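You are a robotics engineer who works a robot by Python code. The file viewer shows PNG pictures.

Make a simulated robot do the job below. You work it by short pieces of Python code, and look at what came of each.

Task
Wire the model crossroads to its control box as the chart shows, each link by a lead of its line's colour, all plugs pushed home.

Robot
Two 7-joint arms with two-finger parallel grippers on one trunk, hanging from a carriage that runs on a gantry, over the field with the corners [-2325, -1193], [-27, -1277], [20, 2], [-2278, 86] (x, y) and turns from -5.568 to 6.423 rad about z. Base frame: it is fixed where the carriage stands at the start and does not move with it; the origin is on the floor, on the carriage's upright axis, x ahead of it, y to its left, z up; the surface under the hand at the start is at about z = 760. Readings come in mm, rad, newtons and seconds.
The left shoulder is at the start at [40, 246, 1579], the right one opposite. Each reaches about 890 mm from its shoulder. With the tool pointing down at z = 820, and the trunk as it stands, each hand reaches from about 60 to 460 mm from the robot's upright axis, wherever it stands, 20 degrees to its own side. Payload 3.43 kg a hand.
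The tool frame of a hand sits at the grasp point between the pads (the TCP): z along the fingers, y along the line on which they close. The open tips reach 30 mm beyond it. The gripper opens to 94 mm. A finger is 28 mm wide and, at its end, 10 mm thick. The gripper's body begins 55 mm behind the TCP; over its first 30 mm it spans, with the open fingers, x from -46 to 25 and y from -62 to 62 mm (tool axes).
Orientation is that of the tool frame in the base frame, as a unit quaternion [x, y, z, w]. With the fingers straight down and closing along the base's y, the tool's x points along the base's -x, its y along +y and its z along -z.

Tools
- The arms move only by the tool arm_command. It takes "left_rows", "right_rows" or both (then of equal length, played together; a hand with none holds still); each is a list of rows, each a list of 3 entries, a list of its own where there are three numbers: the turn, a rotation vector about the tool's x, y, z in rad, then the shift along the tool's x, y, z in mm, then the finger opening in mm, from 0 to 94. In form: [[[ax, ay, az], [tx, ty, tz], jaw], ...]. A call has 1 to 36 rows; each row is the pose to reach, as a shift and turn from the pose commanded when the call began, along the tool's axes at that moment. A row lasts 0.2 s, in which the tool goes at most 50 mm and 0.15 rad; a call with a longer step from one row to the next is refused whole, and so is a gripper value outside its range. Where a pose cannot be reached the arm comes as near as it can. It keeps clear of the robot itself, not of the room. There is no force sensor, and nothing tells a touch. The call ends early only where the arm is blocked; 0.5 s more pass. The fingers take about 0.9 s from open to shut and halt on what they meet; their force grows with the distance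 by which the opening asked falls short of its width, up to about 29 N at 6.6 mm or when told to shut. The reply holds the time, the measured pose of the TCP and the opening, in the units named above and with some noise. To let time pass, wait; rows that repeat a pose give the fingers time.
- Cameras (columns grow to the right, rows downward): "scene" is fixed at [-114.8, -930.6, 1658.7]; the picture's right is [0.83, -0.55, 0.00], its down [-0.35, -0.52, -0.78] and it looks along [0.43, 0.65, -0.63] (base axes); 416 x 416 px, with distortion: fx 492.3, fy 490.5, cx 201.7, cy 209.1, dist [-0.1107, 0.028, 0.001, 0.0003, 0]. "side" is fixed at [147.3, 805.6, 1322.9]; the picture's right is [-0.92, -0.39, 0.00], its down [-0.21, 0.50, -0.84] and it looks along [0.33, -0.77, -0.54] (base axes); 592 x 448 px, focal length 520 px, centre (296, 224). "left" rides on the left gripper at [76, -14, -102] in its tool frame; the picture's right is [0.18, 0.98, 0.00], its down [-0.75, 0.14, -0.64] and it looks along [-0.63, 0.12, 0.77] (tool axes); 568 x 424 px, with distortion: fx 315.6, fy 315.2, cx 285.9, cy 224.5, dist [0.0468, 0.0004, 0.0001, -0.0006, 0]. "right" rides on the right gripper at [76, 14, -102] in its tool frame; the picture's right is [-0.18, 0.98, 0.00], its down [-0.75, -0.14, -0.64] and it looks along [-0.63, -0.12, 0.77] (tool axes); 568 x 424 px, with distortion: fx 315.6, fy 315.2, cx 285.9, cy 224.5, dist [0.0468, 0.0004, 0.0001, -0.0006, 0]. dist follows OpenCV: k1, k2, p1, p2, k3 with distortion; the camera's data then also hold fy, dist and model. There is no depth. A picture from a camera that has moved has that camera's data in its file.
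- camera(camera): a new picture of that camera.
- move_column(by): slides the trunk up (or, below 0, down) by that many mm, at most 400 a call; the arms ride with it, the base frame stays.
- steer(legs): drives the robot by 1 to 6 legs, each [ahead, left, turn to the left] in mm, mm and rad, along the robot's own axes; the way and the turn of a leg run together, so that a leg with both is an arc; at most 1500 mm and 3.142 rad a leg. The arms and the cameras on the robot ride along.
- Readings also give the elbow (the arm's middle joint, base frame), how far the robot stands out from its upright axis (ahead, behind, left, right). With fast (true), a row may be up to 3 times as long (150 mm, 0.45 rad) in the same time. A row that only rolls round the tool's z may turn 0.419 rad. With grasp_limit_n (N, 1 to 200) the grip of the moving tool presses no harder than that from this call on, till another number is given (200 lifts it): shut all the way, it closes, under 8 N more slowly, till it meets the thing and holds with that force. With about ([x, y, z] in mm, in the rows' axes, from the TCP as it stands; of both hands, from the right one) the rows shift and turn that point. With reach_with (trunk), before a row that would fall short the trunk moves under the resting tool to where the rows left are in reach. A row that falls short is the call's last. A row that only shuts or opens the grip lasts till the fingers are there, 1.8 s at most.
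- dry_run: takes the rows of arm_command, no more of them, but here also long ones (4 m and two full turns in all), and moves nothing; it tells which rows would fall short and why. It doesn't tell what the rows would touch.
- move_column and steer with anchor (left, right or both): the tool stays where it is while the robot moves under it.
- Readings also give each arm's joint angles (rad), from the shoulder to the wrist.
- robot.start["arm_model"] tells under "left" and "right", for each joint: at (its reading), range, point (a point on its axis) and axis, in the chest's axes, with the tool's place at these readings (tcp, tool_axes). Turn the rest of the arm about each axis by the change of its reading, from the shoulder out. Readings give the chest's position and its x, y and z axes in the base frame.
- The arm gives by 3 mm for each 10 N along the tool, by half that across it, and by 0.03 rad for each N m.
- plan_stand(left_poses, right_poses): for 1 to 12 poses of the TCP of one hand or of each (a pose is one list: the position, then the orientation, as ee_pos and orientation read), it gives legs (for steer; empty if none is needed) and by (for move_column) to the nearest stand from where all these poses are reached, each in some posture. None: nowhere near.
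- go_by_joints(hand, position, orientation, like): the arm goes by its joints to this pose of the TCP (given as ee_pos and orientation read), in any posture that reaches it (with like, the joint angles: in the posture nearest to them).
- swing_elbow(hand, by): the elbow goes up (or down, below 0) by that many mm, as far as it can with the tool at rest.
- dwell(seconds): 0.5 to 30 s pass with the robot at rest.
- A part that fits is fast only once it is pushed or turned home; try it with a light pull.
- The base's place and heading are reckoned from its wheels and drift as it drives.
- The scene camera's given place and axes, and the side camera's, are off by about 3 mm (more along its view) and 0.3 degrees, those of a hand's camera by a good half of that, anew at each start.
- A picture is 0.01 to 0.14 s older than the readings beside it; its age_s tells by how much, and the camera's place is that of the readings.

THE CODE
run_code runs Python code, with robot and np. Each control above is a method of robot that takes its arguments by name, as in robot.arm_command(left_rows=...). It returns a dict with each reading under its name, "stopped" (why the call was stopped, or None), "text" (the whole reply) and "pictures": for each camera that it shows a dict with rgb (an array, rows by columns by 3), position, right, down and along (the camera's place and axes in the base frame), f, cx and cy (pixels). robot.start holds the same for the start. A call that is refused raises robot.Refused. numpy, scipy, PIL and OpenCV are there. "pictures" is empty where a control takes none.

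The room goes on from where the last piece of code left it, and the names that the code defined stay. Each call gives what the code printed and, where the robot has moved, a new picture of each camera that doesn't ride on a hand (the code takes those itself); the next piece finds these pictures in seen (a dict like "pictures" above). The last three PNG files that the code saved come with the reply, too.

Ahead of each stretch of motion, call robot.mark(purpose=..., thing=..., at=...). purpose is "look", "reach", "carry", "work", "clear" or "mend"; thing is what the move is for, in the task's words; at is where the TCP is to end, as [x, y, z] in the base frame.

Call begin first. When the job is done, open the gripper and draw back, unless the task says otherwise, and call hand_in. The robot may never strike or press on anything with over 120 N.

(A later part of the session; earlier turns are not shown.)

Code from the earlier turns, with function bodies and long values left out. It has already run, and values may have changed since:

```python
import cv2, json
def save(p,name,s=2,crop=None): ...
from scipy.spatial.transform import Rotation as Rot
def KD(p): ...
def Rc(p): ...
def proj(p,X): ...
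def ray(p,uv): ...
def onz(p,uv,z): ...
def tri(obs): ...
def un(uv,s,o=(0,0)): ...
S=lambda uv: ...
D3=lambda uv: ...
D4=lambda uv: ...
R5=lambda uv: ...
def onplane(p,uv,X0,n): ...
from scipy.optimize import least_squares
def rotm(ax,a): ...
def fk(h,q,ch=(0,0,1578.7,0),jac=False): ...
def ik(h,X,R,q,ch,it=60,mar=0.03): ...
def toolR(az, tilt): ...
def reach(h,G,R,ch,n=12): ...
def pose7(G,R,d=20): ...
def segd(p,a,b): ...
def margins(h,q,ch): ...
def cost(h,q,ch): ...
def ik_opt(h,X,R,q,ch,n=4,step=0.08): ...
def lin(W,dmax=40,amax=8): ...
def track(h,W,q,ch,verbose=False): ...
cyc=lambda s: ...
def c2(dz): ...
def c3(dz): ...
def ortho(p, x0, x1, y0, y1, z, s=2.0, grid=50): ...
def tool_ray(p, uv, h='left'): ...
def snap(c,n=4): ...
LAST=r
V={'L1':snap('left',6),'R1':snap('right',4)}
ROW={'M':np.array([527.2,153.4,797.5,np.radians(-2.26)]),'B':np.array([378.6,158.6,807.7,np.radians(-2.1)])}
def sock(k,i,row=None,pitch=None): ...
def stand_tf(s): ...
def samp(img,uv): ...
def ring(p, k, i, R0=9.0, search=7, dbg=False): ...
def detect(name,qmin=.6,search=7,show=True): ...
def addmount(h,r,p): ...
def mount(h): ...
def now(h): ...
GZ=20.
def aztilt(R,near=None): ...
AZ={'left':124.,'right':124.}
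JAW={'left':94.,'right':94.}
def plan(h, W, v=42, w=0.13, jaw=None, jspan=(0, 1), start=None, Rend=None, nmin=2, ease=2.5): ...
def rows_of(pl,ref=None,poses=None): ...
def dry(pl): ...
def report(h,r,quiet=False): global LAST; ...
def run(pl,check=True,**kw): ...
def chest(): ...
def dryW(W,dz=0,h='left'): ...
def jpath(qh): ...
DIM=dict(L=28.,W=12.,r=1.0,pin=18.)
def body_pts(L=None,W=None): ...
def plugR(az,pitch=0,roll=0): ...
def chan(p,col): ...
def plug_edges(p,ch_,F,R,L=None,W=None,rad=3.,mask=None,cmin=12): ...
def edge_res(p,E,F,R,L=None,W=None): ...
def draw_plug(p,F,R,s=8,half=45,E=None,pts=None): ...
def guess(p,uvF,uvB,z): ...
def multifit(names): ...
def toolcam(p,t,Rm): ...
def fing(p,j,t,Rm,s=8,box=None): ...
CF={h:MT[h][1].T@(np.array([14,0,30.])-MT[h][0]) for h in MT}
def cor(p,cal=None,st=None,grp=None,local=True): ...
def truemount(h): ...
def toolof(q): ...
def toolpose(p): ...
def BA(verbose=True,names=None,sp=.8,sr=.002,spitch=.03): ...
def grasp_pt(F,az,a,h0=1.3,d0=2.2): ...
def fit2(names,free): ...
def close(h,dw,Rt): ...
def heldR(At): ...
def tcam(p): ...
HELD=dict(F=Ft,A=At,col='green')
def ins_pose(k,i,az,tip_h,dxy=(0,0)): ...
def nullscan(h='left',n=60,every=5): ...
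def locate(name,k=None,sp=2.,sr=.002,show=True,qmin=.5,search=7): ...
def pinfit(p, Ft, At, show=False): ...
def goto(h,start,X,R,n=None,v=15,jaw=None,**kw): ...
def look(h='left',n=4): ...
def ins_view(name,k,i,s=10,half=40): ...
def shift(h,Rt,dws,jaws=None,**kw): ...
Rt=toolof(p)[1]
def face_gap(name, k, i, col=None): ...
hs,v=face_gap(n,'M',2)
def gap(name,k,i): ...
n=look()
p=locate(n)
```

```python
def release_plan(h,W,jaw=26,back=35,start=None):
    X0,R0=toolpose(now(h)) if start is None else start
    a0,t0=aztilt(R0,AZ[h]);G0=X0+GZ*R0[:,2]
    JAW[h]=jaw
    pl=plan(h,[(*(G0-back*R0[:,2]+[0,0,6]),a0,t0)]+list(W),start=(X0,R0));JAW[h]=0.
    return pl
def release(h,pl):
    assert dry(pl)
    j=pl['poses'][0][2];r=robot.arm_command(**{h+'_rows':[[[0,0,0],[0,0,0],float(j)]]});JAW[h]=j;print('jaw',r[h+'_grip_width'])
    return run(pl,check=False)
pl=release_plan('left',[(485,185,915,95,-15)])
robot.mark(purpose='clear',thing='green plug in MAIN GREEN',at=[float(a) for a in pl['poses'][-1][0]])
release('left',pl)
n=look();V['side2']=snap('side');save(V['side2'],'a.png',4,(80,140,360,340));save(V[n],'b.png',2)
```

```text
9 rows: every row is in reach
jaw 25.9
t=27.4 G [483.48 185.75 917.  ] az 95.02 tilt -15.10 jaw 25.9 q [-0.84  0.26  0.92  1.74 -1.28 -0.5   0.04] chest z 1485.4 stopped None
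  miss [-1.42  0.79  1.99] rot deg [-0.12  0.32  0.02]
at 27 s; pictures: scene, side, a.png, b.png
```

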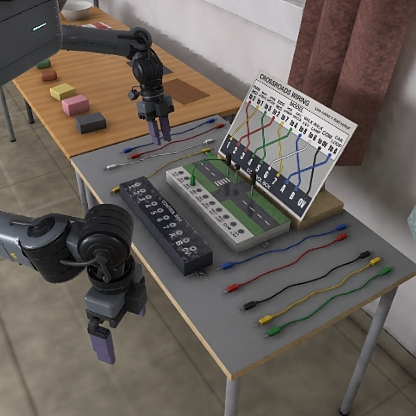

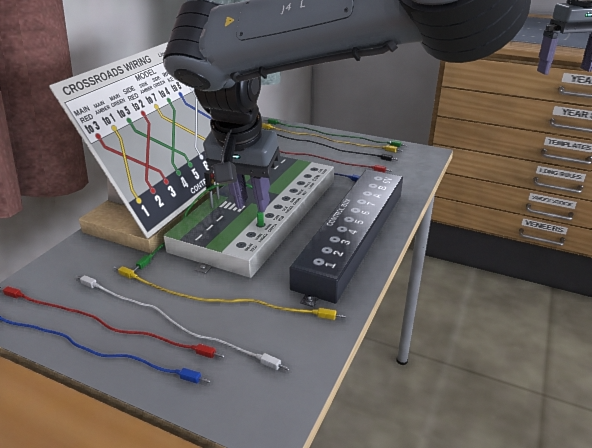

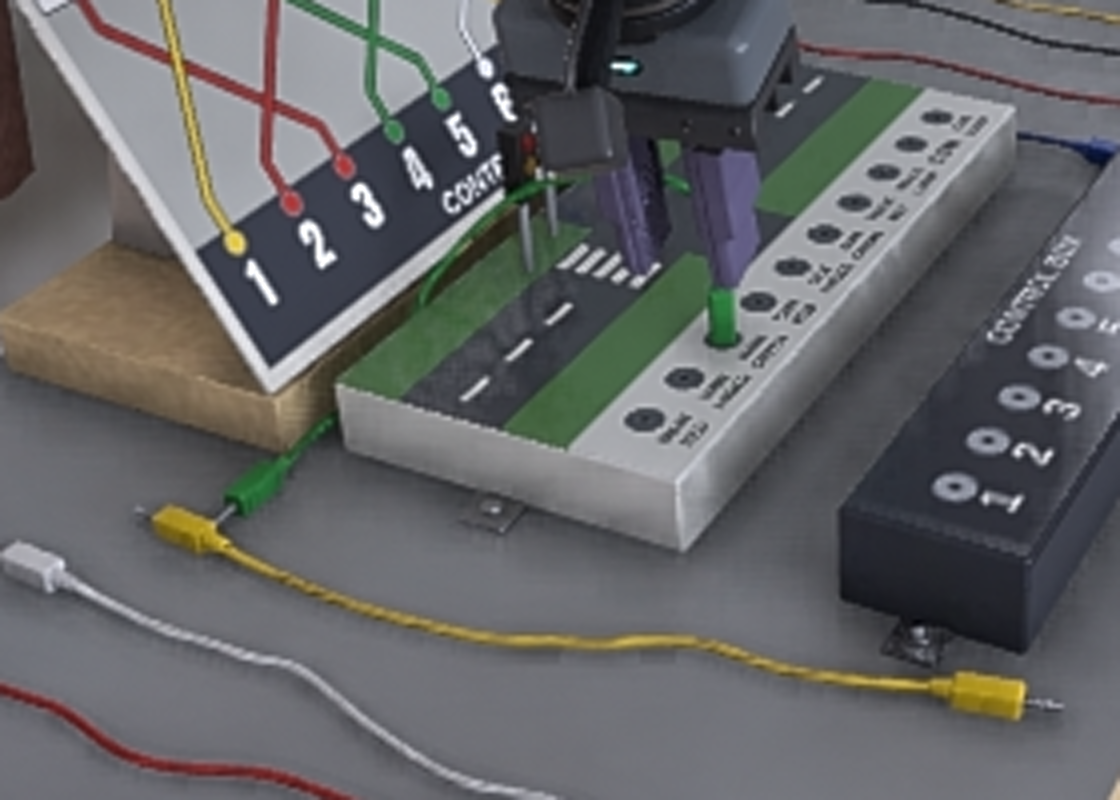

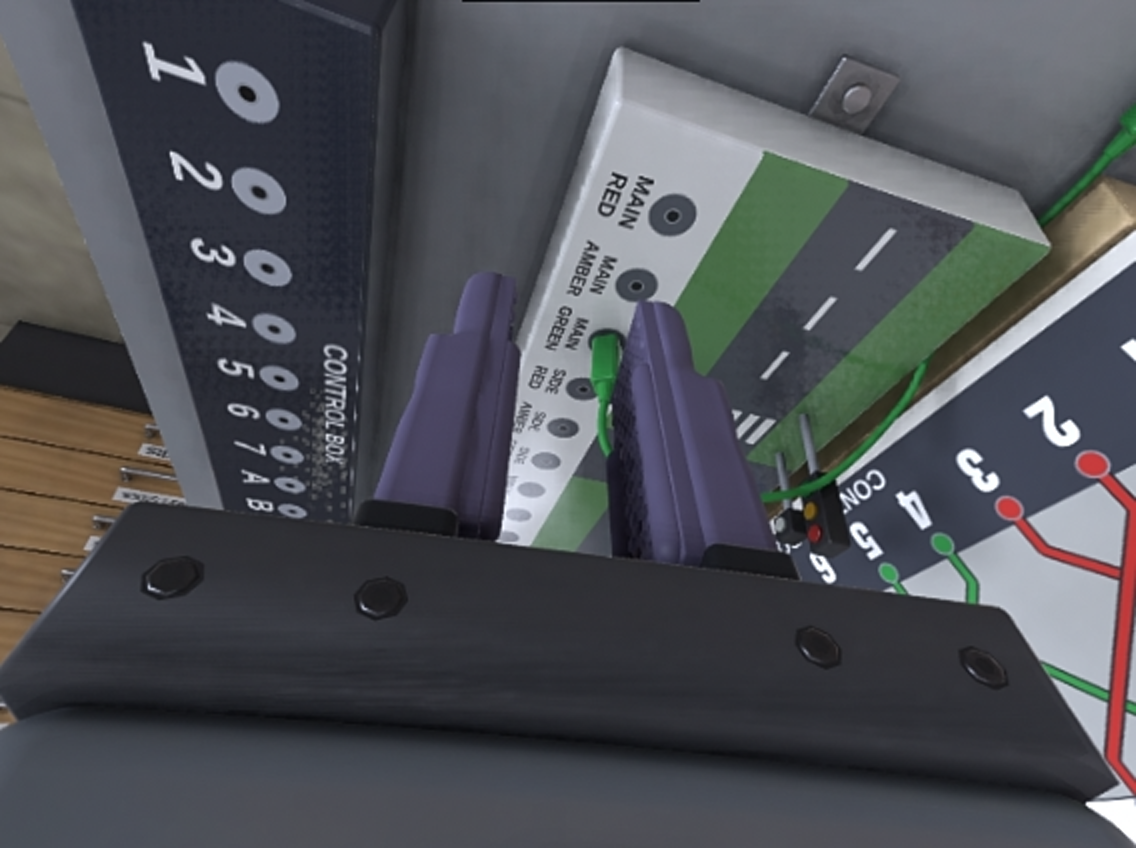

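```python
ZP=766.2
def fit_plug(views,col,F,az,pitch=0.,roll=0.,flat=True,zsd=.4,rads=(5,4,3,2.5,2.5),mask=None,z0=None):
    # views: corrected cameras. flat: lies on a level surface; else pitch and height are free
    C=[chan(p,col) for p in views];z0=F[2] if z0 is None else z0;x=np.r_[F,az,pitch,roll]
    for rad in rads:
        E=[plug_edges(p,c,x[:3],plugR(*x[3:]),rad=rad,mask=mask if p['cam'] in('left','right') else None) for p,c in zip(views,C)]
        pri=(lambda x:[(x[2]-z0)/zsd*.3,x[4]/.3*.3,x[5]/.5*.3]) if flat else (lambda x:[(x[2]-z0)/zsd*.3,(x[4]-pitch)/15*.3,(x[5]-roll)/15*.3])
        f=lambda x:np.r_[np.concatenate([edge_res(p,e,x[:3],plugR(*x[3:])) for p,e in zip(views,E)]),3*np.array(pri(x))]
        s=least_squares(f,x,loss='soft_l1',f_scale=.3);x=s.x
    print(col,'F',x[:3],'az/pitch/roll',x[3:],'rms %.2f'%np.sqrt(np.mean(s.fun[:-3]**2)),[len(e) for e in E])
    return x,E
ps=cor(V['side2']);Fg,az=guess(ps,un((236,501),4,(80,140)),un((280,466),4,(80,140)),ZP);print(Fg,az)
x,E=fit_plug([ps],'green',Fg,az,rads=(3,2,2))
print(guess(ps,un((157,520),4,(80,140)),un((210,537),4,(80,140)),ZP))
print('stand corner',onz(ps,un([(278,452)],4,(80,140)),760.6),'model corner',onz(ps,un([(343,452),(683,552)],4,(80,140)),760.6))
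print('chart',tri([(cor(V['scene0']),S((510,368))),(cor(V['side0']),D4((470,870)))])[0],tri([(cor(V['scene0']),S((683,38))),(cor(V['side0']),D4((78,262)))])[0])
save(draw_plug(ps,x[:3],plugR(*x[3:]),s=12,half=36,E=E[0]),'a.png',1)
```

```text
[686.66 239.02 766.2 ] 85.78008699690402
green F [685.67 239.49 766.2 ] az/pitch/roll [88.06  0.    0.  ] rms 0.46 [18]
(array([709.8 , 263.54, 766.2 ]), np.float64(-1.5325526127889004))
stand corner [[697.27 195.34 760.6 ]] model corner [[669.81 183.72 760.6 ]
 [492.85 188.24 760.6 ]]
chart [695.04 194.94 794.66] [ 848.11  186.83 1050.9 ]
at 27 s; pictures: a.png
```

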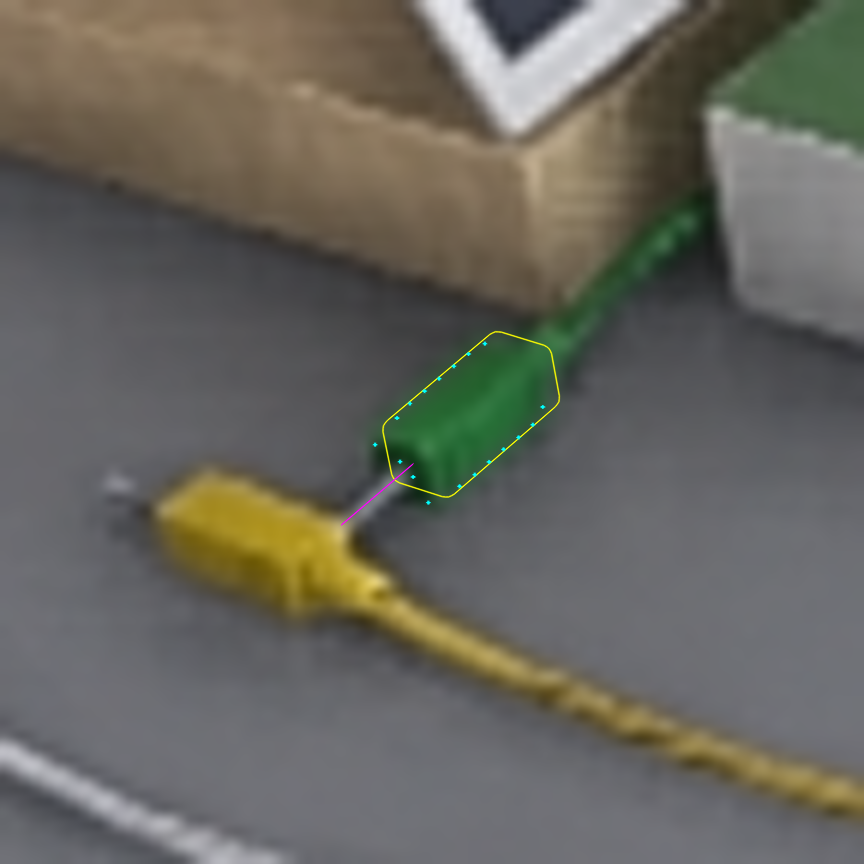

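```python
def boxpts(x0,x1,y0,y1,z0,z1,st=6):
    g=[np.linspace(a,b,max(2,int(abs(b-a)/st)+1)) for a,b in((x0,x1),(y0,y1),(z0,z1))]
    Q=np.stack(np.meshgrid(*g,indexing='ij'),-1).reshape(-1,3)
    m=(np.isin(Q[:,0],[x0,x1])|np.isin(Q[:,1],[y0,y1])|np.isin(Q[:,2],[z0,z1]));return Q[m]
def hand_boxes(h,j):
    B=[]
    for s in(-1,1):B+=[(-14,14,s*j/2,s*(j/2+8.5),3,30),(-14.5,14.5,s*j/2,s*(j/2+14.5),-55,3)]
    B+=[(-32,25,-47,47,-72,-55),(-33,28,-52,52,-108,-70),(-46,-30,-30,30,-110,-62),(-40,40,-40,40,-150,-108),(-52,52,-52,52,-240,-150)]
    return B
def hand_pts(h,j):
    P_=[boxpts(*b,st=5 if i<4 else 9) for i,b in enumerate(hand_boxes(h,j))]
    t,Rm=truemount(h);P_.append(boxpts(-14,14,-14,14,-28,1)@Rm.T+t)
    P_.append(np.linspace([35,0,-140],t-14*Rm[:,2],8));return P_
def obox(c,half,R=np.eye(3)):return (np.array(c,float),np.array(half,float),np.array(R))
Rrow=rotm((0,0,1),ROW['M'][3]);Rch=Rrow@rotm((0,1,0),np.arctan2(153,256))
OBST={'table':obox((560,-10,710.6),(295,495,50),Rrow),'model':obox((573,-11,779.5),(88,196,19),Rrow),'box':obox((370,-3,784.6),(41,195,24),Rrow),
 'stand':obox((775,-18,776),(88,210,17),Rrow),'chart':obox((766,-19,921),(4,210,150),Rch),
 'post1':obox((639,60,837),(8,8,39)),'post2':obox((645,27,827),(7,7,28)),'post3':obox((638,-58,837),(8,8,39)),'wood':obox((600,800,730),(330,318,32),Rrow)}
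FILLED={('M',2):'green'}
def sdf(Q,o):
    d=np.abs((Q-o[0])@o[2])-o[1];return np.linalg.norm(np.maximum(d,0),axis=1)+np.minimum(d.max(1),0)
def clear(h,X,R,j,skip=(),top=3):
    Q=np.vstack(hand_pts(h,j))@R.T+X;ob=dict(OBST)
    for (k,i) in FILLED:ob[k+str(i)]=obox(sock(k,i)+[0,0,14],(6.5,6.5,14));ob[k+str(i)+'c']=obox(sock(k,i)+[0,0,33],(3.5,3.5,6))
    d=sorted((round(float(sdf(Q,o).min()),1),k) for k,o in ob.items() if k not in skip and k.rstrip('c') not in skip)
    return d[:top]
def path_clear(pl,skip=(),last=0):
    best={}
    for n_,(X,R,j) in enumerate(pl['poses'][:len(pl['poses'])-last]):
        for d,k in clear(pl['h'],X,R,max(j,11),skip):
            if d<best.get(k,(99,))[0]:best[k]=(d,n_)
    print('clearance',sorted(((v[0],k,v[1]) for k,v in best.items()))[:4])
Xt,Rt=toolof(locate(n));im=cv2.resize(V['side2']['rgb'][60:240,170:340],None,fx=5,fy=5,interpolation=cv2.INTER_CUBIC)
for b in hand_boxes('left',26)[:8]:
    c=np.array([[x_,y_,z_] for x_ in b[:2] for y_ in b[2:4] for z_ in b[4:]])@Rt.T+Xt;uv=((proj(ps,c)-[170,60]+.5)*5).astype(int)
    for a_ in range(8):
        for bit in(1,2,4):
            if not a_&bit:cv2.line(im,tuple(map(int,uv[a_])),tuple(map(int,uv[a_|bit])),(255,255,0),1)
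for q_ in proj(ps,hand_pts('left',26)[-2]@Rt.T+Xt):cv2.circle(im,tuple(map(int,(q_-[170,60]+.5)*5)),1,(0,255,255),-1)
save(im,'a.png',1)
Fg=x[:3].copy()
for az in (88,80,70,60,50):
    for a in (0,10,20,30,40):
        C_=Fg-plugR(88)[:,0]*15;Fz=C_+plugR(az)[:,0]*15
        R=toolR(az,a);G=grasp_pt(Fz,az,a);print(az,a,clear('left',G-GZ*R[:,2],R,30,skip=('table',),top=2),end=' | ')
    print()
```

```text
L14 M0 M1 M3 M4 M5 M6 M7 B0 B1 B2 B3 B4 B5 B6 B7 B8  corr [ 0.48 -0.14 -0.86] [-0.15 -0.06  0.15] rms 0.06
88 0 [(-2.8, 'chart'), (13.2, 'stand')] | 88 10 [(-3.9, 'chart'), (8.0, 'stand')] | 88 20 [(-3.6, 'chart'), (3.9, 'stand')] | 88 30 [(-4.0, 'chart'), (0.9, 'stand')] | 88 40 [(-3.8, 'chart'), (-2.7, 'stand')] | 
80 0 [(-0.7, 'chart'), (9.3, 'stand')] | 80 10 [(-1.8, 'chart'), (4.2, 'stand')] | 80 20 [(-3.9, 'chart'), (0.0, 'stand')] | 80 30 [(-3.9, 'chart'), (-2.9, 'stand')] | 80 40 [(-4.7, 'stand'), (-3.8, 'chart')] | 
70 0 [(2.4, 'chart'), (4.9, 'stand')] | 70 10 [(-1.3, 'chart'), (0.6, 'stand')] | 70 20 [(-3.8, 'chart'), (-2.3, 'stand')] | 70 30 [(-4.4, 'stand'), (-3.5, 'chart')] | 70 40 [(-6.7, 'stand'), (-3.5, 'chart')] | 
60 0 [(1.2, 'stand'), (2.5, 'chart')] | 60 10 [(-2.9, 'chart'), (-2.6, 'stand')] | 60 20 [(-4.1, 'stand'), (-2.5, 'chart')] | 60 30 [(-3.1, 'stand'), (-2.3, 'chart')] | 60 40 [(-4.3, 'stand'), (-2.4, 'chart')] | 
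50 0 [(-1.7, 'stand'), (-0.3, 'chart')] | 50 10 [(-0.5, 'stand'), (-0.3, 'chart')] | 50 20 [(-1.2, 'stand'), (-0.5, 'chart')] | 50 30 [(-1.5, 'chart'), (-1.4, 'stand')] | 50 40 [(-1.4, 'stand'), (-0.9, 'chart')] |
at 27 s; pictures: a.png
```

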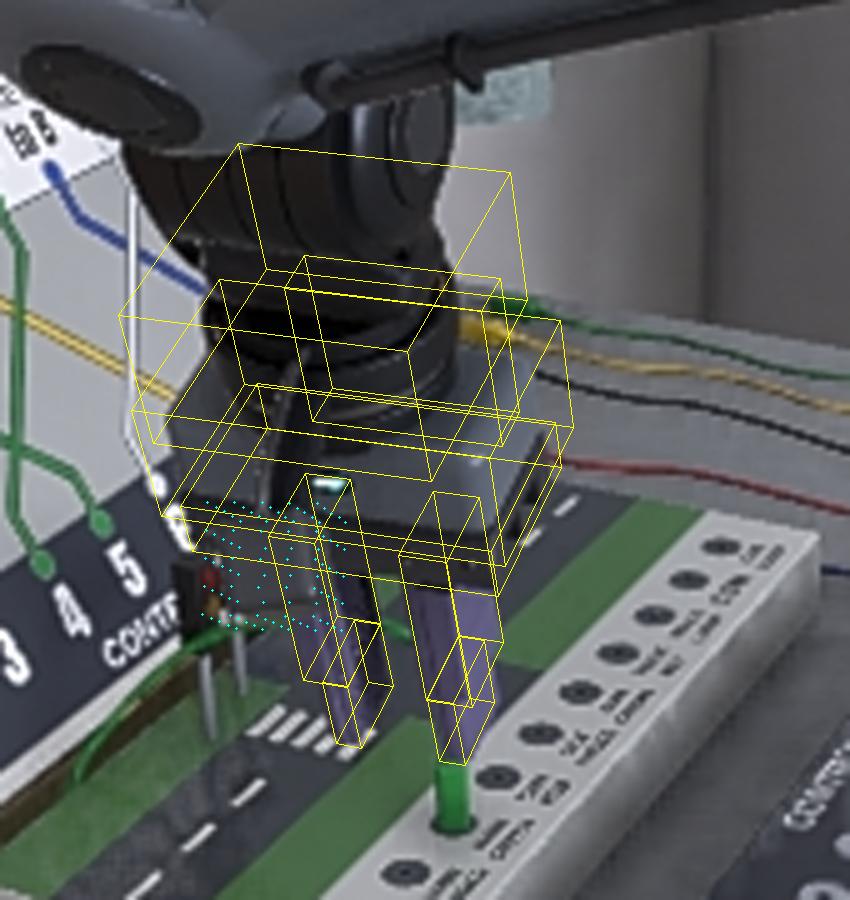

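```python
def grasp_gen(F,az,a,side=1,roll=0,h0=1.3,d0=2.2,j=11.):
    # side=1: camera on the pin's side. a: lean over the cable. roll: about the plug's axis. Returns TCP pose
    R=toolR(az,a) if side==1 else toolR(az+180,-a)
    u=plugR(az)[:,0];R=Rot.from_rotvec(u*np.radians(roll)).as_matrix()@R
    cs=np.array([[x_,y_,30] for x_ in(-14,14) for y_ in(-j/2-8,-j/2,j/2,j/2+8)])@R.T
    up=Rot.from_rotvec(u*np.radians(roll)).apply([0,0,1.])
    X=np.array(F,float)+u*(-d0-(cs@u).max());X=X+up*((F[2]-DIM['W']/2+h0)-(X[2]+cs[:,2].min()))/up[2]
    return X,R
for side in (1,-1):
  for roll in (0,8,15):
    for az in (88,78,68):
        C_=Fg-plugR(88)[:,0]*15;Fz=C_+plugR(az)[:,0]*15
        print(side,roll,az,end=' ')
        for a in (0,10,20,30):
            X,R=grasp_gen(Fz,az,a,side,-roll);print(a,clear('left',X,R,24,skip=('table',),top=1),end=' | ')
        print()
```

```text
1 0 88 0 [(-2.8, 'chart')] | 10 [(-3.9, 'chart')] | 20 [(-3.6, 'chart')] | 30 [(-4.0, 'chart')] | 
1 0 78 0 [(-0.8, 'chart')] | 10 [(-0.7, 'chart')] | 20 [(-3.0, 'chart')] | 30 [(-3.9, 'chart')] | 
1 0 68 0 [(1.9, 'chart')] | 10 [(-0.2, 'chart')] | 20 [(-3.8, 'chart')] | 30 [(-4.0, 'stand')] | 
1 8 88 0 [(9.2, 'chart')] | 10 [(6.3, 'chart')] | 20 [(0.0, 'chart')] | 30 [(-3.8, 'chart')] | 
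1 8 78 0 [(9.5, 'stand')] | 10 [(4.7, 'chart')] | 20 [(0.1, 'chart')] | 30 [(-3.1, 'chart')] | 
1 8 68 0 [(6.4, 'stand')] | 10 [(2.4, 'stand')] | 20 [(-0.8, 'chart')] | 30 [(-2.2, 'stand')] | 
1 15 88 0 [(13.6, 'stand')] | 10 [(8.6, 'chart')] | 20 [(3.4, 'chart')] | 30 [(-0.4, 'chart')] | 
1 15 78 0 [(10.4, 'stand')] | 10 [(6.7, 'chart')] | 20 [(2.5, 'chart')] | 30 [(-0.6, 'chart')] | 
1 15 68 0 [(7.7, 'stand')] | 10 [(5.0, 'chart')] | 20 [(2.0, 'chart')] | 30 [(-0.0, 'chart')] | 
-1 0 88 0 [(1.2, 'chart')] | 10 [(-3.7, 'chart')] | 20 [(-3.6, 'chart')] | 30 [(-3.9, 'chart')] | 
-1 0 78 0 [(-0.5, 'chart')] | 10 [(-0.6, 'chart')] | 20 [(-3.0, 'chart')] | 30 [(-3.9, 'chart')] | 
-1 0 68 0 [(2.3, 'chart')] | 10 [(-0.2, 'chart')] | 20 [(-3.8, 'chart')] | 30 [(-4.0, 'stand')] | 
-1 8 88 0 [(10.1, 'chart')] | 10 [(6.8, 'chart')] | 20 [(0.0, 'chart')] | 30 [(-2.9, 'chart')] | 
-1 8 78 0 [(9.5, 'stand')] | 10 [(4.7, 'chart')] | 20 [(0.1, 'chart')] | 30 [(-3.1, 'chart')] | 
-1 8 68 0 [(6.4, 'stand')] | 10 [(2.4, 'stand')] | 20 [(-0.8, 'chart')] | 30 [(-2.2, 'stand')] | 
-1 15 88 0 [(13.6, 'stand')] | 10 [(8.6, 'chart')] | 20 [(3.4, 'chart')] | 30 [(-0.4, 'chart')] | 
-1 15 78 0 [(10.4, 'stand')] | 10 [(6.7, 'chart')] | 20 [(2.5, 'chart')] | 30 [(-0.6, 'chart')] | 
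-1 15 68 0 [(7.7, 'stand')] | 10 [(5.0, 'chart')] | 20 [(2.0, 'chart')] | 30 [(-0.0, 'chart')] |
at 27 s; pictures: none, as the robot has not moved
```

```python
k_=1.0095
DIM.update(L=26.99*k_,W=11.23*k_,pin=16.0*k_,r=1.7);CF['left']=CF['left']*1.004
ZP=766.2-1.0
def wp(X,R,near):
    a,t=aztilt(R,near);return (*(X+GZ*R[:,2]),a,t)
Xg,Rg=grasp_gen([Fg[0],Fg[1],ZP],86,6,1,-9)
Xh=Xg-Rg[:,2]*70+[-5,8,0];print(Xg,clear('left',Xg,Rg,26,skip=('table',)),clear('left',Xh,Rg,26))
pl=plan('left',[(580,225,905,88,-3),wp(Xh,Rg,90)],Rend=Rg);path_clear(pl)
robot.mark(purpose='reach',thing='green lead, second plug',at=[float(a) for a in Xg])
run(pl)
n=look();save(V[n],'a.png',2)
```

```text
[679.8  220.59 793.86] [(9.4, 'chart'), (9.8, 'stand'), (24.7, 'model')] [(30.0, 'chart'), (42.4, 'model'), (44.9, 'stand')]
clearance [(30.0, 'chart', 7), (42.4, 'model', 7), (44.9, 'stand', 7)]
8 rows: every row is in reach
t=29.5 G [666.21 225.65 841.83] az 85.84 tilt 6.24 jaw 25.9 q [-0.52  0.64  0.57  1.15 -0.81 -0.68 -0.34] chest z 1484.4 stopped None
  miss [-0.59  1.69 -1.16] rot deg [ 0.13 -0.34 -0.14]
at 29 s; pictures: scene, side, a.png
```

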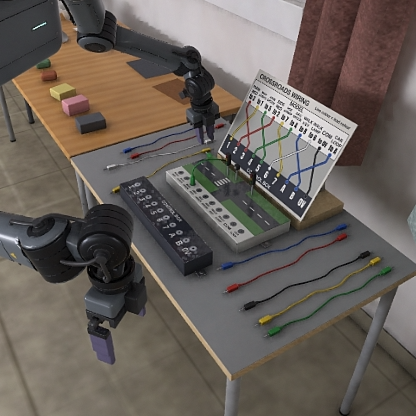

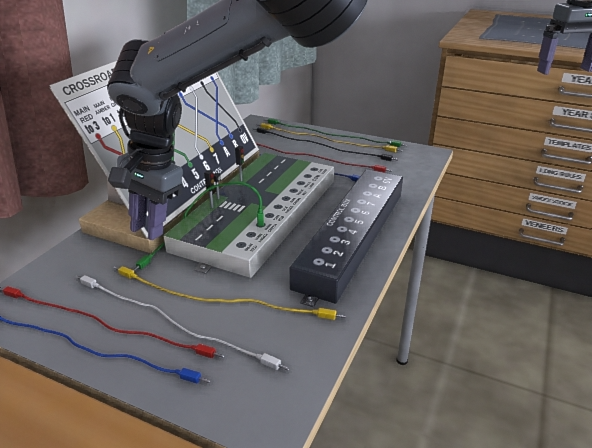

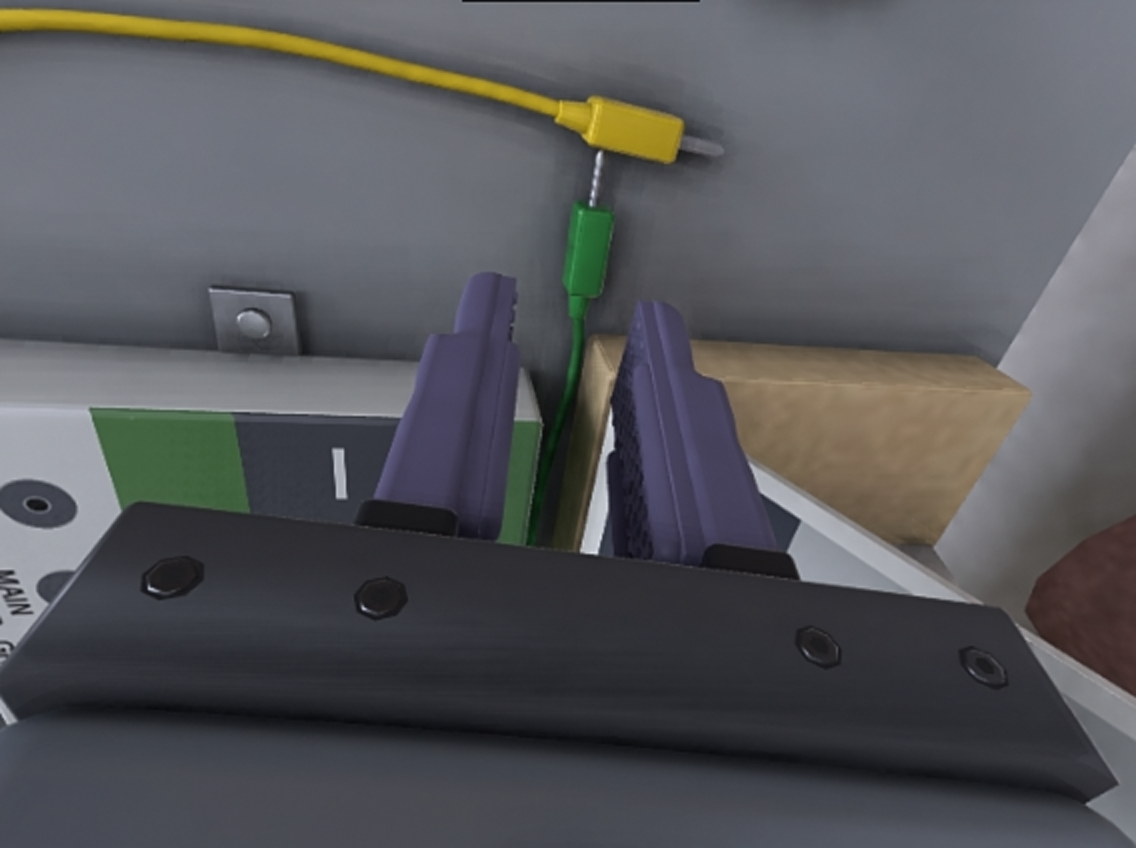

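```python
CMD={'left':(Xh+np.array([.48,-.14,-.86]),Rg.copy())}
def fix(h,pose,wgt):
    X0,R0=CMD[h];CMD[h]=(X0+wgt*(pose[0]-X0),Rot.from_rotvec(wgt*Rot.from_matrix(pose[1]@R0.T).as_rotvec()).as_matrix()@R0)
def cmd(h,rows,**kw):
    r=robot.arm_command(**{h+'_rows':rows},**kw);X0,R0=CMD[h];a,t,j=rows[-1]
    CMD[h]=(X0+R0@np.array(t),R0@Rot.from_rotvec(a).as_matrix());JAW[h]=j
    r['bad']=bool(r['stopped']) or 'short' in r['text'] or 'out of reach' in r['text']
    if r['bad']:print('!!',r['text']);CMD[h]=toolpose(now(h))
    return r
def report(h,r,quiet=False,wgt=0):
    global LAST
    LAST=r;X,R=toolpose(now(h));a,t=aztilt(R,AZ[h]);AZ[h]=a
    s='' if h not in CMD else 'read-cmd %s %s'%(np.round(X-CMD[h][0],1),np.round(np.degrees(Rot.from_matrix(R@CMD[h][1].T).as_rotvec()),1))
    if not quiet:print('t=%.1f'%r['clock'],'G',np.round(X+GZ*R[:,2]),'az %.1f tilt %.1f'%(a,t),'jaw',r[h+'_grip_width'],'q',np.array(r[h+'_joint angles']),'chest',r['chest position'][2],s)
    if wgt and h in CMD:fix(h,(X,R),wgt)
    return X,R
def run(pl,check=True,**kw):
    h=pl['h']
    if check and not dry(pl): raise RuntimeError('out of reach')
    ps=pl['poses'];ref=pl['start']
    for k in range(0,len(ps),36):
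        r=cmd(h,rows_of(pl,ref,ps[k:k+36]),**kw);ref=ps[min(k+35,len(ps)-1)][:2]
        if r['bad']:report(h,r);raise RuntimeError('short')
    AZ[h]=pl['az'];report(h,r,wgt=.2);return r
_plan=plan
def plan(h,W,start=None,**kw):return _plan(h,W,start=CMD[h] if start is None else start,**kw)
def goto(h,start,X,R,n=None,v=15,jaw=None,**kw):
    X0,R0=start;d=np.linalg.norm(X-X0);n=n or max(2,int(np.ceil(d/v))+1);rv=Rot.from_matrix(R0.T@R).as_rotvec();j=JAW[h] if jaw is None else jaw
    u=(1-np.cos(np.pi*np.arange(1,n+1)/n))/2
    r=cmd(h,[[[float(a) for a in rv*s],[float(a) for a in R0.T@(X-X0)*s],float(j)] for s in u],**kw);report(h,r);return r
def shift(h,dws,jaws=None,**kw):
    Rt=CMD[h][1];r=cmd(h,[[[0,0,0],[float(a) for a in Rt.T@np.array(d,float)],float(JAW[h] if jaws is None else jaws[i])] for i,d in enumerate(dws)],**kw);report(h,r);return r
def close(h,dw=(0,0,0)): return shift(h,[dw,dw],[min(JAW[h],18.),0.])
def column(h,by):
    z0=LAST['chest position'][2];r=robot.move_column(by=by)
    if r['stopped']:print('!!',r['text'])
    for k in CMD:CMD[k]=(CMD[k][0]+[0,0,by],CMD[k][1])
    report(h,r,wgt=.3);return r
def camof(p,pose):
    t,Rm=truemount(p['cam']);q=dict(p);q['position']=pose[0]+pose[1]@t;q['right'],q['down'],q['along']=(pose[1]@Rm).T;return q
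def release(h,pl):
    assert dry(pl);r=cmd(h,[[[0,0,0],[0,0,0],float(pl['poses'][0][2])]]);return run(pl,check=False)
def release_plan(h,W,jaw=26,back=35,up=6,**kw):
    X0,R0=CMD[h];a0,t0=aztilt(R0,AZ[h]);G0=X0+GZ*R0[:,2];j0=JAW[h];JAW[h]=jaw
    pl=plan(h,[(*(G0-back*R0[:,2]+[0,0,up]),a0,t0)]+list(W),**kw);JAW[h]=j0;return pl
fix('left',toolpose(V[n]),.3);p=camof(V[n],CMD['left'])
print(ring(p,'M',0))
Fy,azy=guess(p,un((682,143),2),un((590,124),2),ZP);xy,Ey=fit_plug([p],'yellow',Fy,azy,zsd=5)
Fq,azq=guess(p,un((594,210),2),un((581,292),2),ZP);xg,Eg=fit_plug([p],'green',Fq,azq,zsd=5);fit_plug([p],'green',Fq,azq,zsd=1,flat=False)
save(np.hstack([draw_plug(p,xy[:3],plugR(*xy[3:]),s=6,half=45,E=Ey[0]),draw_plug(p,xg[:3],plugR(*xg[3:]),s=6,half=45,E=Eg[0])]),'a.png',1)
```

```text
(array([ 18.34, 251.81]), np.float64(0.7291666666666666), np.float64(9.107481345386613), array([-0.69, -1.35]))
yellow F [707.88 260.75 770.38] az/pitch/roll [-6.7   0.    0.06] rms 0.44 [66]
green F [687.06 238.96 765.18] az/pitch/roll [88.34  0.    0.01] rms 0.41 [60]
green F [687.07 239.08 765.21] az/pitch/roll [86.63  5.99 -0.28] rms 0.39 [57]
at 29 s; pictures: a.png
```

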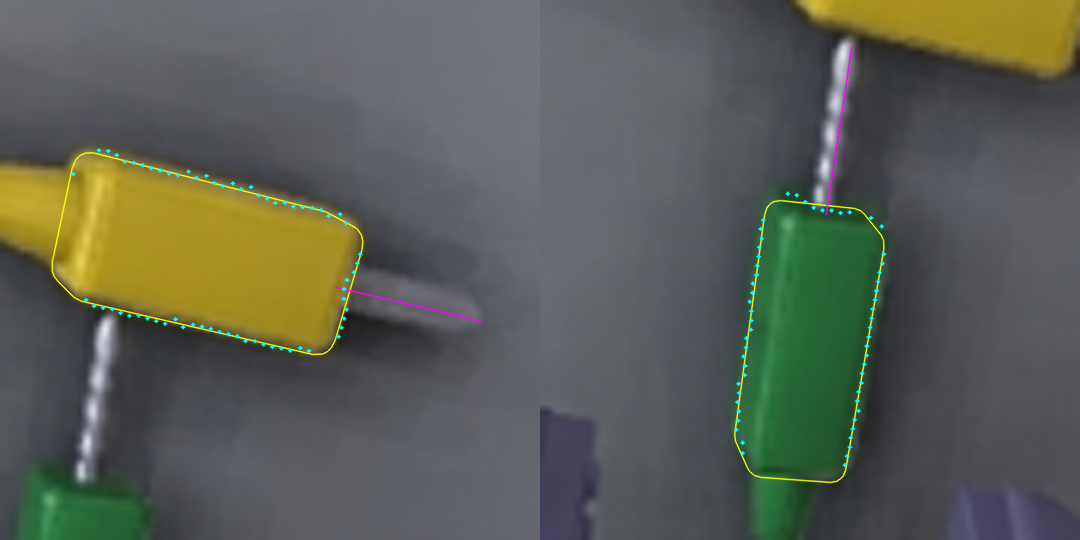

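```python
for nm in ('L7','L8','L14'):detect(nm,show=False,qmin=.7)
BA(names=['L0','R0','L1','L2','L3','L4','side0','scene0','scene1','L7','L8','L14'])
for col,F0,az in (('red',(461,364.3,766),181.5),('blue',(456.5,410.4,766),182.4)):
    for vs in (['L2','side0'],['L2','L7'],['L4','L7'],['side0','scene0'],['L0','L2','L4','L7','side0']):
        print(vs,end=' ');fit_plug([cor(V[v]) for v in vs],col,np.array(F0,float),az,zsd=20,rads=(4,3,2,2))
```

```text
cost 50.6 M [527.36 154.59 799.  ] -2.19 B [380.13 160.15 809.1 ] -2.19 pitch 35.96
left [1.22 0.09 2.57] [0.02 0.03 0.02]
right [ 0.61  0.01 -2.15] [ 0.01  0.02 -0.06]
side [-2.42 -0.7  -0.68] [-0.11  0.21  0.01]
scene [-1.39 -0.88  0.93] [ 0.13  0.15 -0.01]
{0: (array([1.11, 0.43]), np.float64(0.02)), 1: (array([0., 0.]), np.float64(0.0))}
  L0 7 0.05 [ 0.1  -0.11  0.28] [ 0.02  0.02 -0.02]
  R0 10 0.06 [-0.08  0.11  0.12] [-0.02  0.01  0.02]
  L1 10 0.03 [ 0.43 -0.33  1.02] [-0.04 -0.06  0.06]
  L2 10 0.07 [-0.67  0.29  0.63] [ 0.07 -0.01 -0.02]
  L3 3 0.13 [ 0.08  0.48 -1.36] [-0.17  0.25 -0.03]
  L4 1 0.07 [ 0.08  0.48 -1.36] [-0.17  0.25 -0.03]
  side0 19 0.04 [0. 0. 0.] [0. 0. 0.]
  scene0 20 0.08 [0. 0. 0.] [0. 0. 0.]
  scene1 20 0.07 [0. 0. 0.] [0. 0. 0.]
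  L7 5 0.07 [0.75 0.27 0.76] [ 0.01 -0.02 -0.02]
  L8 9 0.08 [-0.87 -0.85 -1.53] [-0.09  0.03  0.07]
  L14 15 0.06 [ 0.15 -0.02 -0.01] [-0.05 -0.06  0.09]
['L2', 'side0'] red F [461.08 367.29 764.95] az/pitch/roll [181.55  -0.     0.  ] rms 0.30 [46, 25]
['L2', 'L7'] red F [460.77 366.76 765.59] az/pitch/roll [181.64   0.01   0.01] rms 0.26 [47, 40]
['L4', 'L7'] red F [460.37 366.62 764.22] az/pitch/roll [181.44  -0.02   0.03] rms 0.30 [57, 40]
['side0', 'scene0'] red F [462.14 367.58 765.37] az/pitch/roll [181.92   0.     0.01] rms 0.41 [25, 12]
['L0', 'L2', 'L4', 'L7', 'side0'] red F [460.58 366.72 764.54] az/pitch/roll [181.4   -0.02   0.02] rms 0.49 [20, 46, 57, 40, 25]
['L2', 'side0'] blue F [456.67 414.14 764.82] az/pitch/roll [182.58  -0.01   0.  ] rms 0.18 [31, 26]
['L2', 'L7'] blue F [456.55 413.7  764.99] az/pitch/roll [183.46  -0.02  -2.51] rms 0.46 [32, 48]
['L4', 'L7'] blue F [455.7  413.66 763.5 ] az/pitch/roll [183.03  -0.17  -0.17] rms 0.55 [61, 47]
['side0', 'scene0'] blue F [456.39 414.45 765.54] az/pitch/roll [183.46   0.     0.01] rms 0.31 [26, 12]
['L0', 'L2', 'L4', 'L7', 'side0'] blue F [455.96 413.5  764.04] az/pitch/roll [183.54  -0.04  -0.23] rms 0.65 [20, 32, 61, 48, 26]
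at 29 s; pictures: none, as the robot has not moved
```

```python
ZP=764.7;TZ=759.05;OBST['table']=obox((560,-10,TZ-50),(295,495,50),Rrow)
CMD['left']=(CMD['left'][0]+[0,.9,.5],CMD['left'][1]);p=camof(V[n],CMD['left']);print(ring(p,'M',0))
Fq,azq=guess(p,un((594,210),2),un((581,292),2),ZP);xg,Eg=fit_plug([p],'green',Fq,azq,zsd=.05)
Xg,Rg=grasp_gen(xg[:3],xg[3]-1,6,1,-8,h0=1.2,d0=1.5)
pl=plan('left',[wp(Xg,Rg,90)],Rend=Rg,v=25,jaw=24);path_clear(pl,skip=('table',))
run(pl)
n=look();p=camof(V[n],CMD['left']);x2,E2=fit_plug([p],'green',xg[:3],xg[3],zsd=.05);save(V[n],'a.png',4,(170,60,410,290))
```

```text
(array([ 18.32, 251.81]), np.float64(0.7291666666666666), np.float64(9.11132339137629), array([-0.5 , -1.57]))
green F [687.39 239.49 764.7 ] az/pitch/roll [88.33  0.01  0.06] rms 0.41 [60]
clearance [(5.9, 'chart', 5), (11.0, 'stand', 5), (24.8, 'model', 5)]
6 rows: every row is in reach
t=31.2 G [687. 223. 773.] az 87.4 tilt 5.8 jaw 23.9 q [-0.21  0.68  0.37  0.68 -0.64 -0.54 -0.55] chest 1484.4 read-cmd [ 1.7  0.  -0.5] [-0.3 -0.2  0. ]
green F [687.03 239.52 764.7 ] az/pitch/roll [90.76 -0.03 -7.61] rms 0.71 [79]
at 31 s; pictures: scene, side, a.png
```

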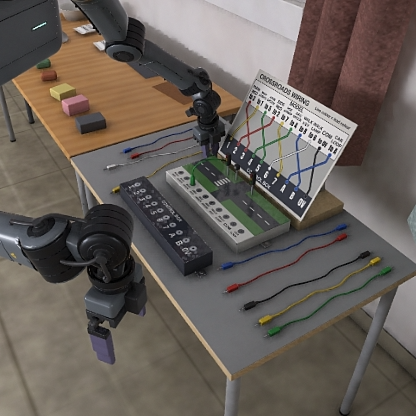

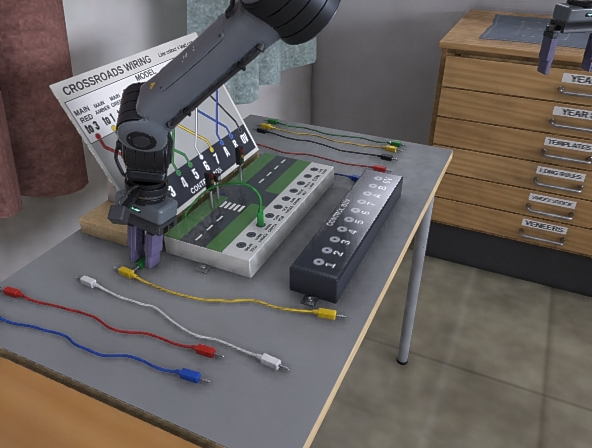

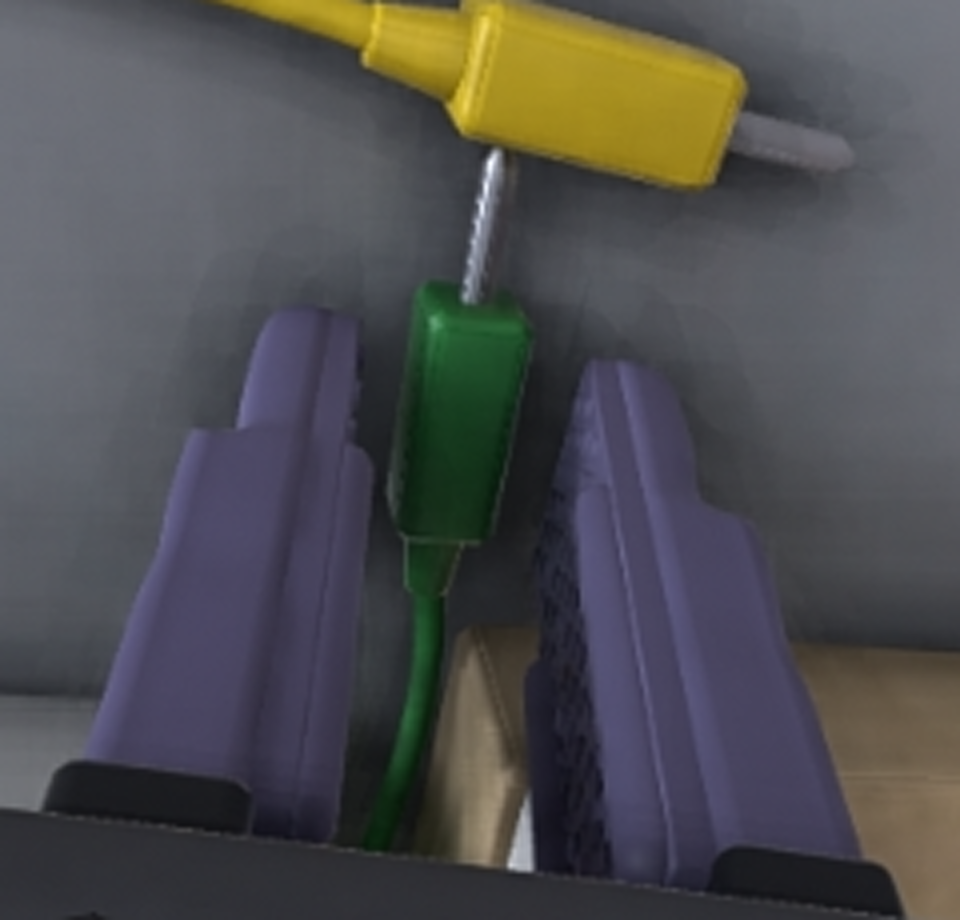

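```python
close('left')
X0,R0=CMD['left'];Ft=R0.T@(xg[:3]-X0);At=R0.T@plugR(xg[3])[:,0];Ft[1]=0;At[1]=0;At/=np.linalg.norm(At);print(Ft,At)
a_=90-np.degrees(np.arctan2(At[0],At[2]));Rs=toolR(108,a_);Fs=np.array([446,314,ZP+.4]);Xs=Fs-Rs@Ft
for a in (35,40,45):
    Xq,Rq=grasp_gen(Fs,108,a);print(a,clear('left',Xq,Rq,18,skip=('table',)))
G0=X0+GZ*R0[:,2];ws=wp(Xs,Rs,100)
pl=plan('left',[(*(G0+[-10,4,50]),88,6),(590,262,870,96,6),(475,295,830,106,6),ws],Rend=Rs);path_clear(pl,skip=('table',))
robot.mark(purpose='carry',thing='green lead, second plug, to where it can be gripped for plugging in',at=[float(a) for a in Xs])
run(pl)
n=look();save(V[n],'a.png',2)
```

```text
t=32.2 G [687. 223. 773.] az 87.4 tilt 5.8 jaw 11.3 q [-0.21  0.68  0.37  0.68 -0.64 -0.54 -0.54] chest 1484.4 read-cmd [ 1.4 -0.5 -0.1] [-0.2 -0.2  0. ]
[15.49  0.   30.3 ] [0.99 0.   0.1 ]
35 [(28.5, 'box'), (35.8, 'model'), (93.7, 'M2c')]
40 [(21.7, 'box'), (28.7, 'model'), (78.0, 'M2c')]
45 [(15.8, 'box'), (21.4, 'model'), (61.5, 'M2c')]
clearance [(10.0, 'chart', 0), (12.3, 'stand', 0), (25.9, 'model', 0), (66.7, 'box', 10)]
11 rows: every row is in reach
t=34.8 G [452. 297. 773.] az 108.0 tilt 5.8 jaw 11.2 q [-0.76  0.3   0.67  1.27 -0.76 -0.67 -0.17] chest 1483.9 read-cmd [ 1.  -1.1 -0.9] [-0.  0. -0.]
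at 35 s; pictures: scene, side, a.png
```

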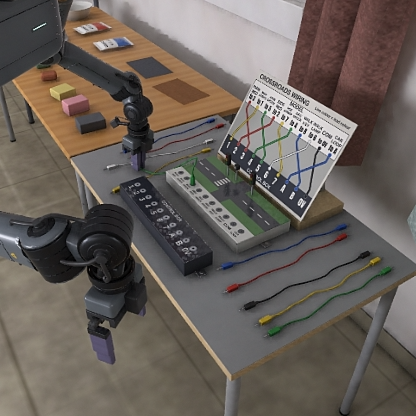

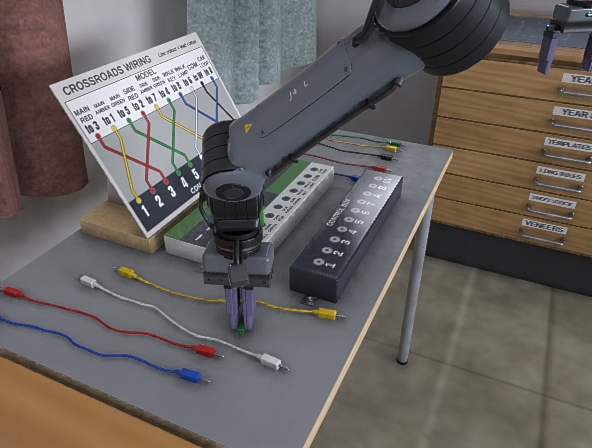

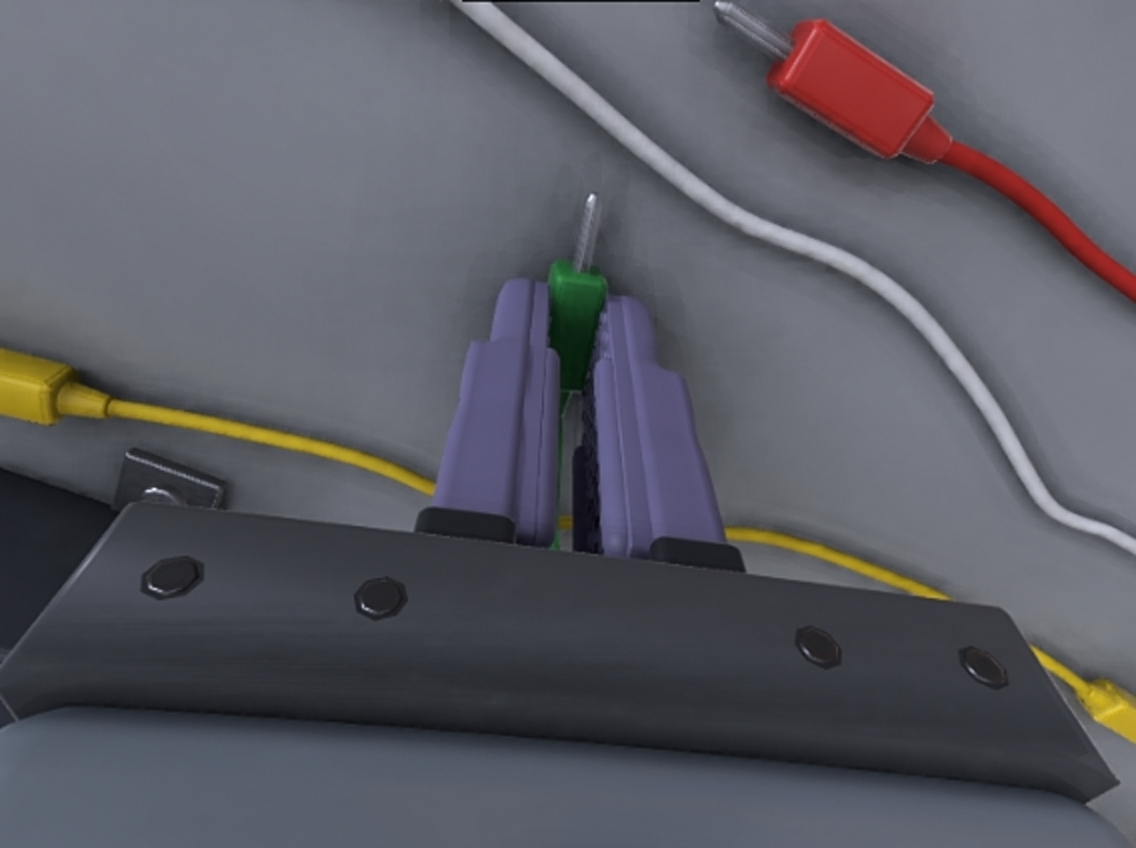

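```python
Fs[2]=ZP
ps_=[(*CMD['left'],17.),(*CMD['left'],17.)]+[(*grasp_gen(Fs,108,a,h0=h0,d0=2.5),17.) for a,h0 in((9,3.5),(15,3.2),(22,2.8),(29,2.4),(36,2),(42,1.6),(45,1.3))]
plT=dict(h='left',start=CMD['left'],poses=ps_,az=108);dry(plT)
HELD=dict(F=ps_[-1][1].T@(Fs-ps_[-1][0]),A=ps_[-1][1].T@plugR(108)[:,0],col='green');print(HELD)
for az in (180,165,150):
  X,R,w=ins_pose('B',4,az,15)
  for via in ([(445,285,820,110,35),(410,190,880,135,-10)],[(445,285,815,110,30),(430,170,875,125,-25)]):
    pl=plan('left',via+[w],Rend=R,start=ps_[-1][:2]);pl2=dict(h='left',start=CMD['left'],poses=ps_[4::2]+pl['poses']+[(X-[0,0,35],R,0)]);print(az,end=' ');dry(pl2)
```

```text
9 rows: every row is in reach
{'F': array([ 4.86, -0.  , 42.68]), 'A': array([ 0.71, -0.  ,  0.71]), 'col': 'green'}
180 23 rows: every row is in reach
180 25 rows: every row is in reach
165 22 rows: every row is in reach
165 23 rows: every row is in reach
150 20 rows: every row is in reach
150 21 rows: every row is in reach
at 35 s; pictures: scene, side
```

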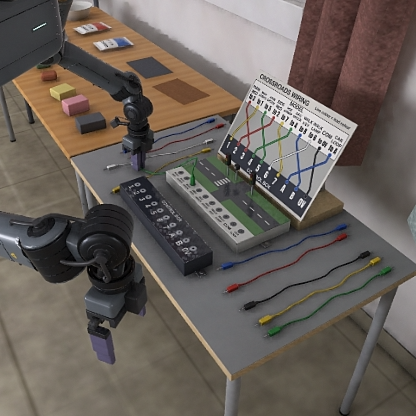

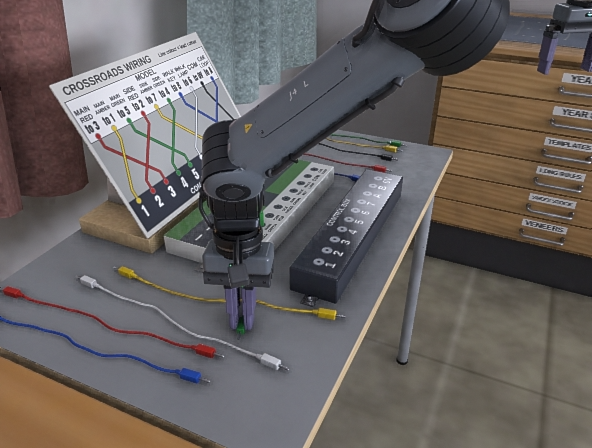

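```python
robot.mark(purpose='reach',thing='green lead, second plug',at=[float(a) for a in ps_[-1][0]])
cmd('left',[[[0,0,0],[0,0,0],17.]]);plT['poses']=ps_[2:];run(plT,check=False)
n=look();p=camof(V[n],CMD['left']);save(V[n],'a.png',4,(170,60,410,290));s_=snap('side');save(s_,'b.png',4,(140,170,380,380))
```

```text
t=37.7 G [452. 296. 776.] az 108.1 tilt 45.0 jaw 17.2 q [-0.49  0.41  0.32  1.1  -0.59 -1.39 -0.03] chest 1483.8 read-cmd [ 0.   0.9 -1. ] [ 0.  -0.   0.1]
at 38 s; pictures: scene, side, a.png, b.png
```

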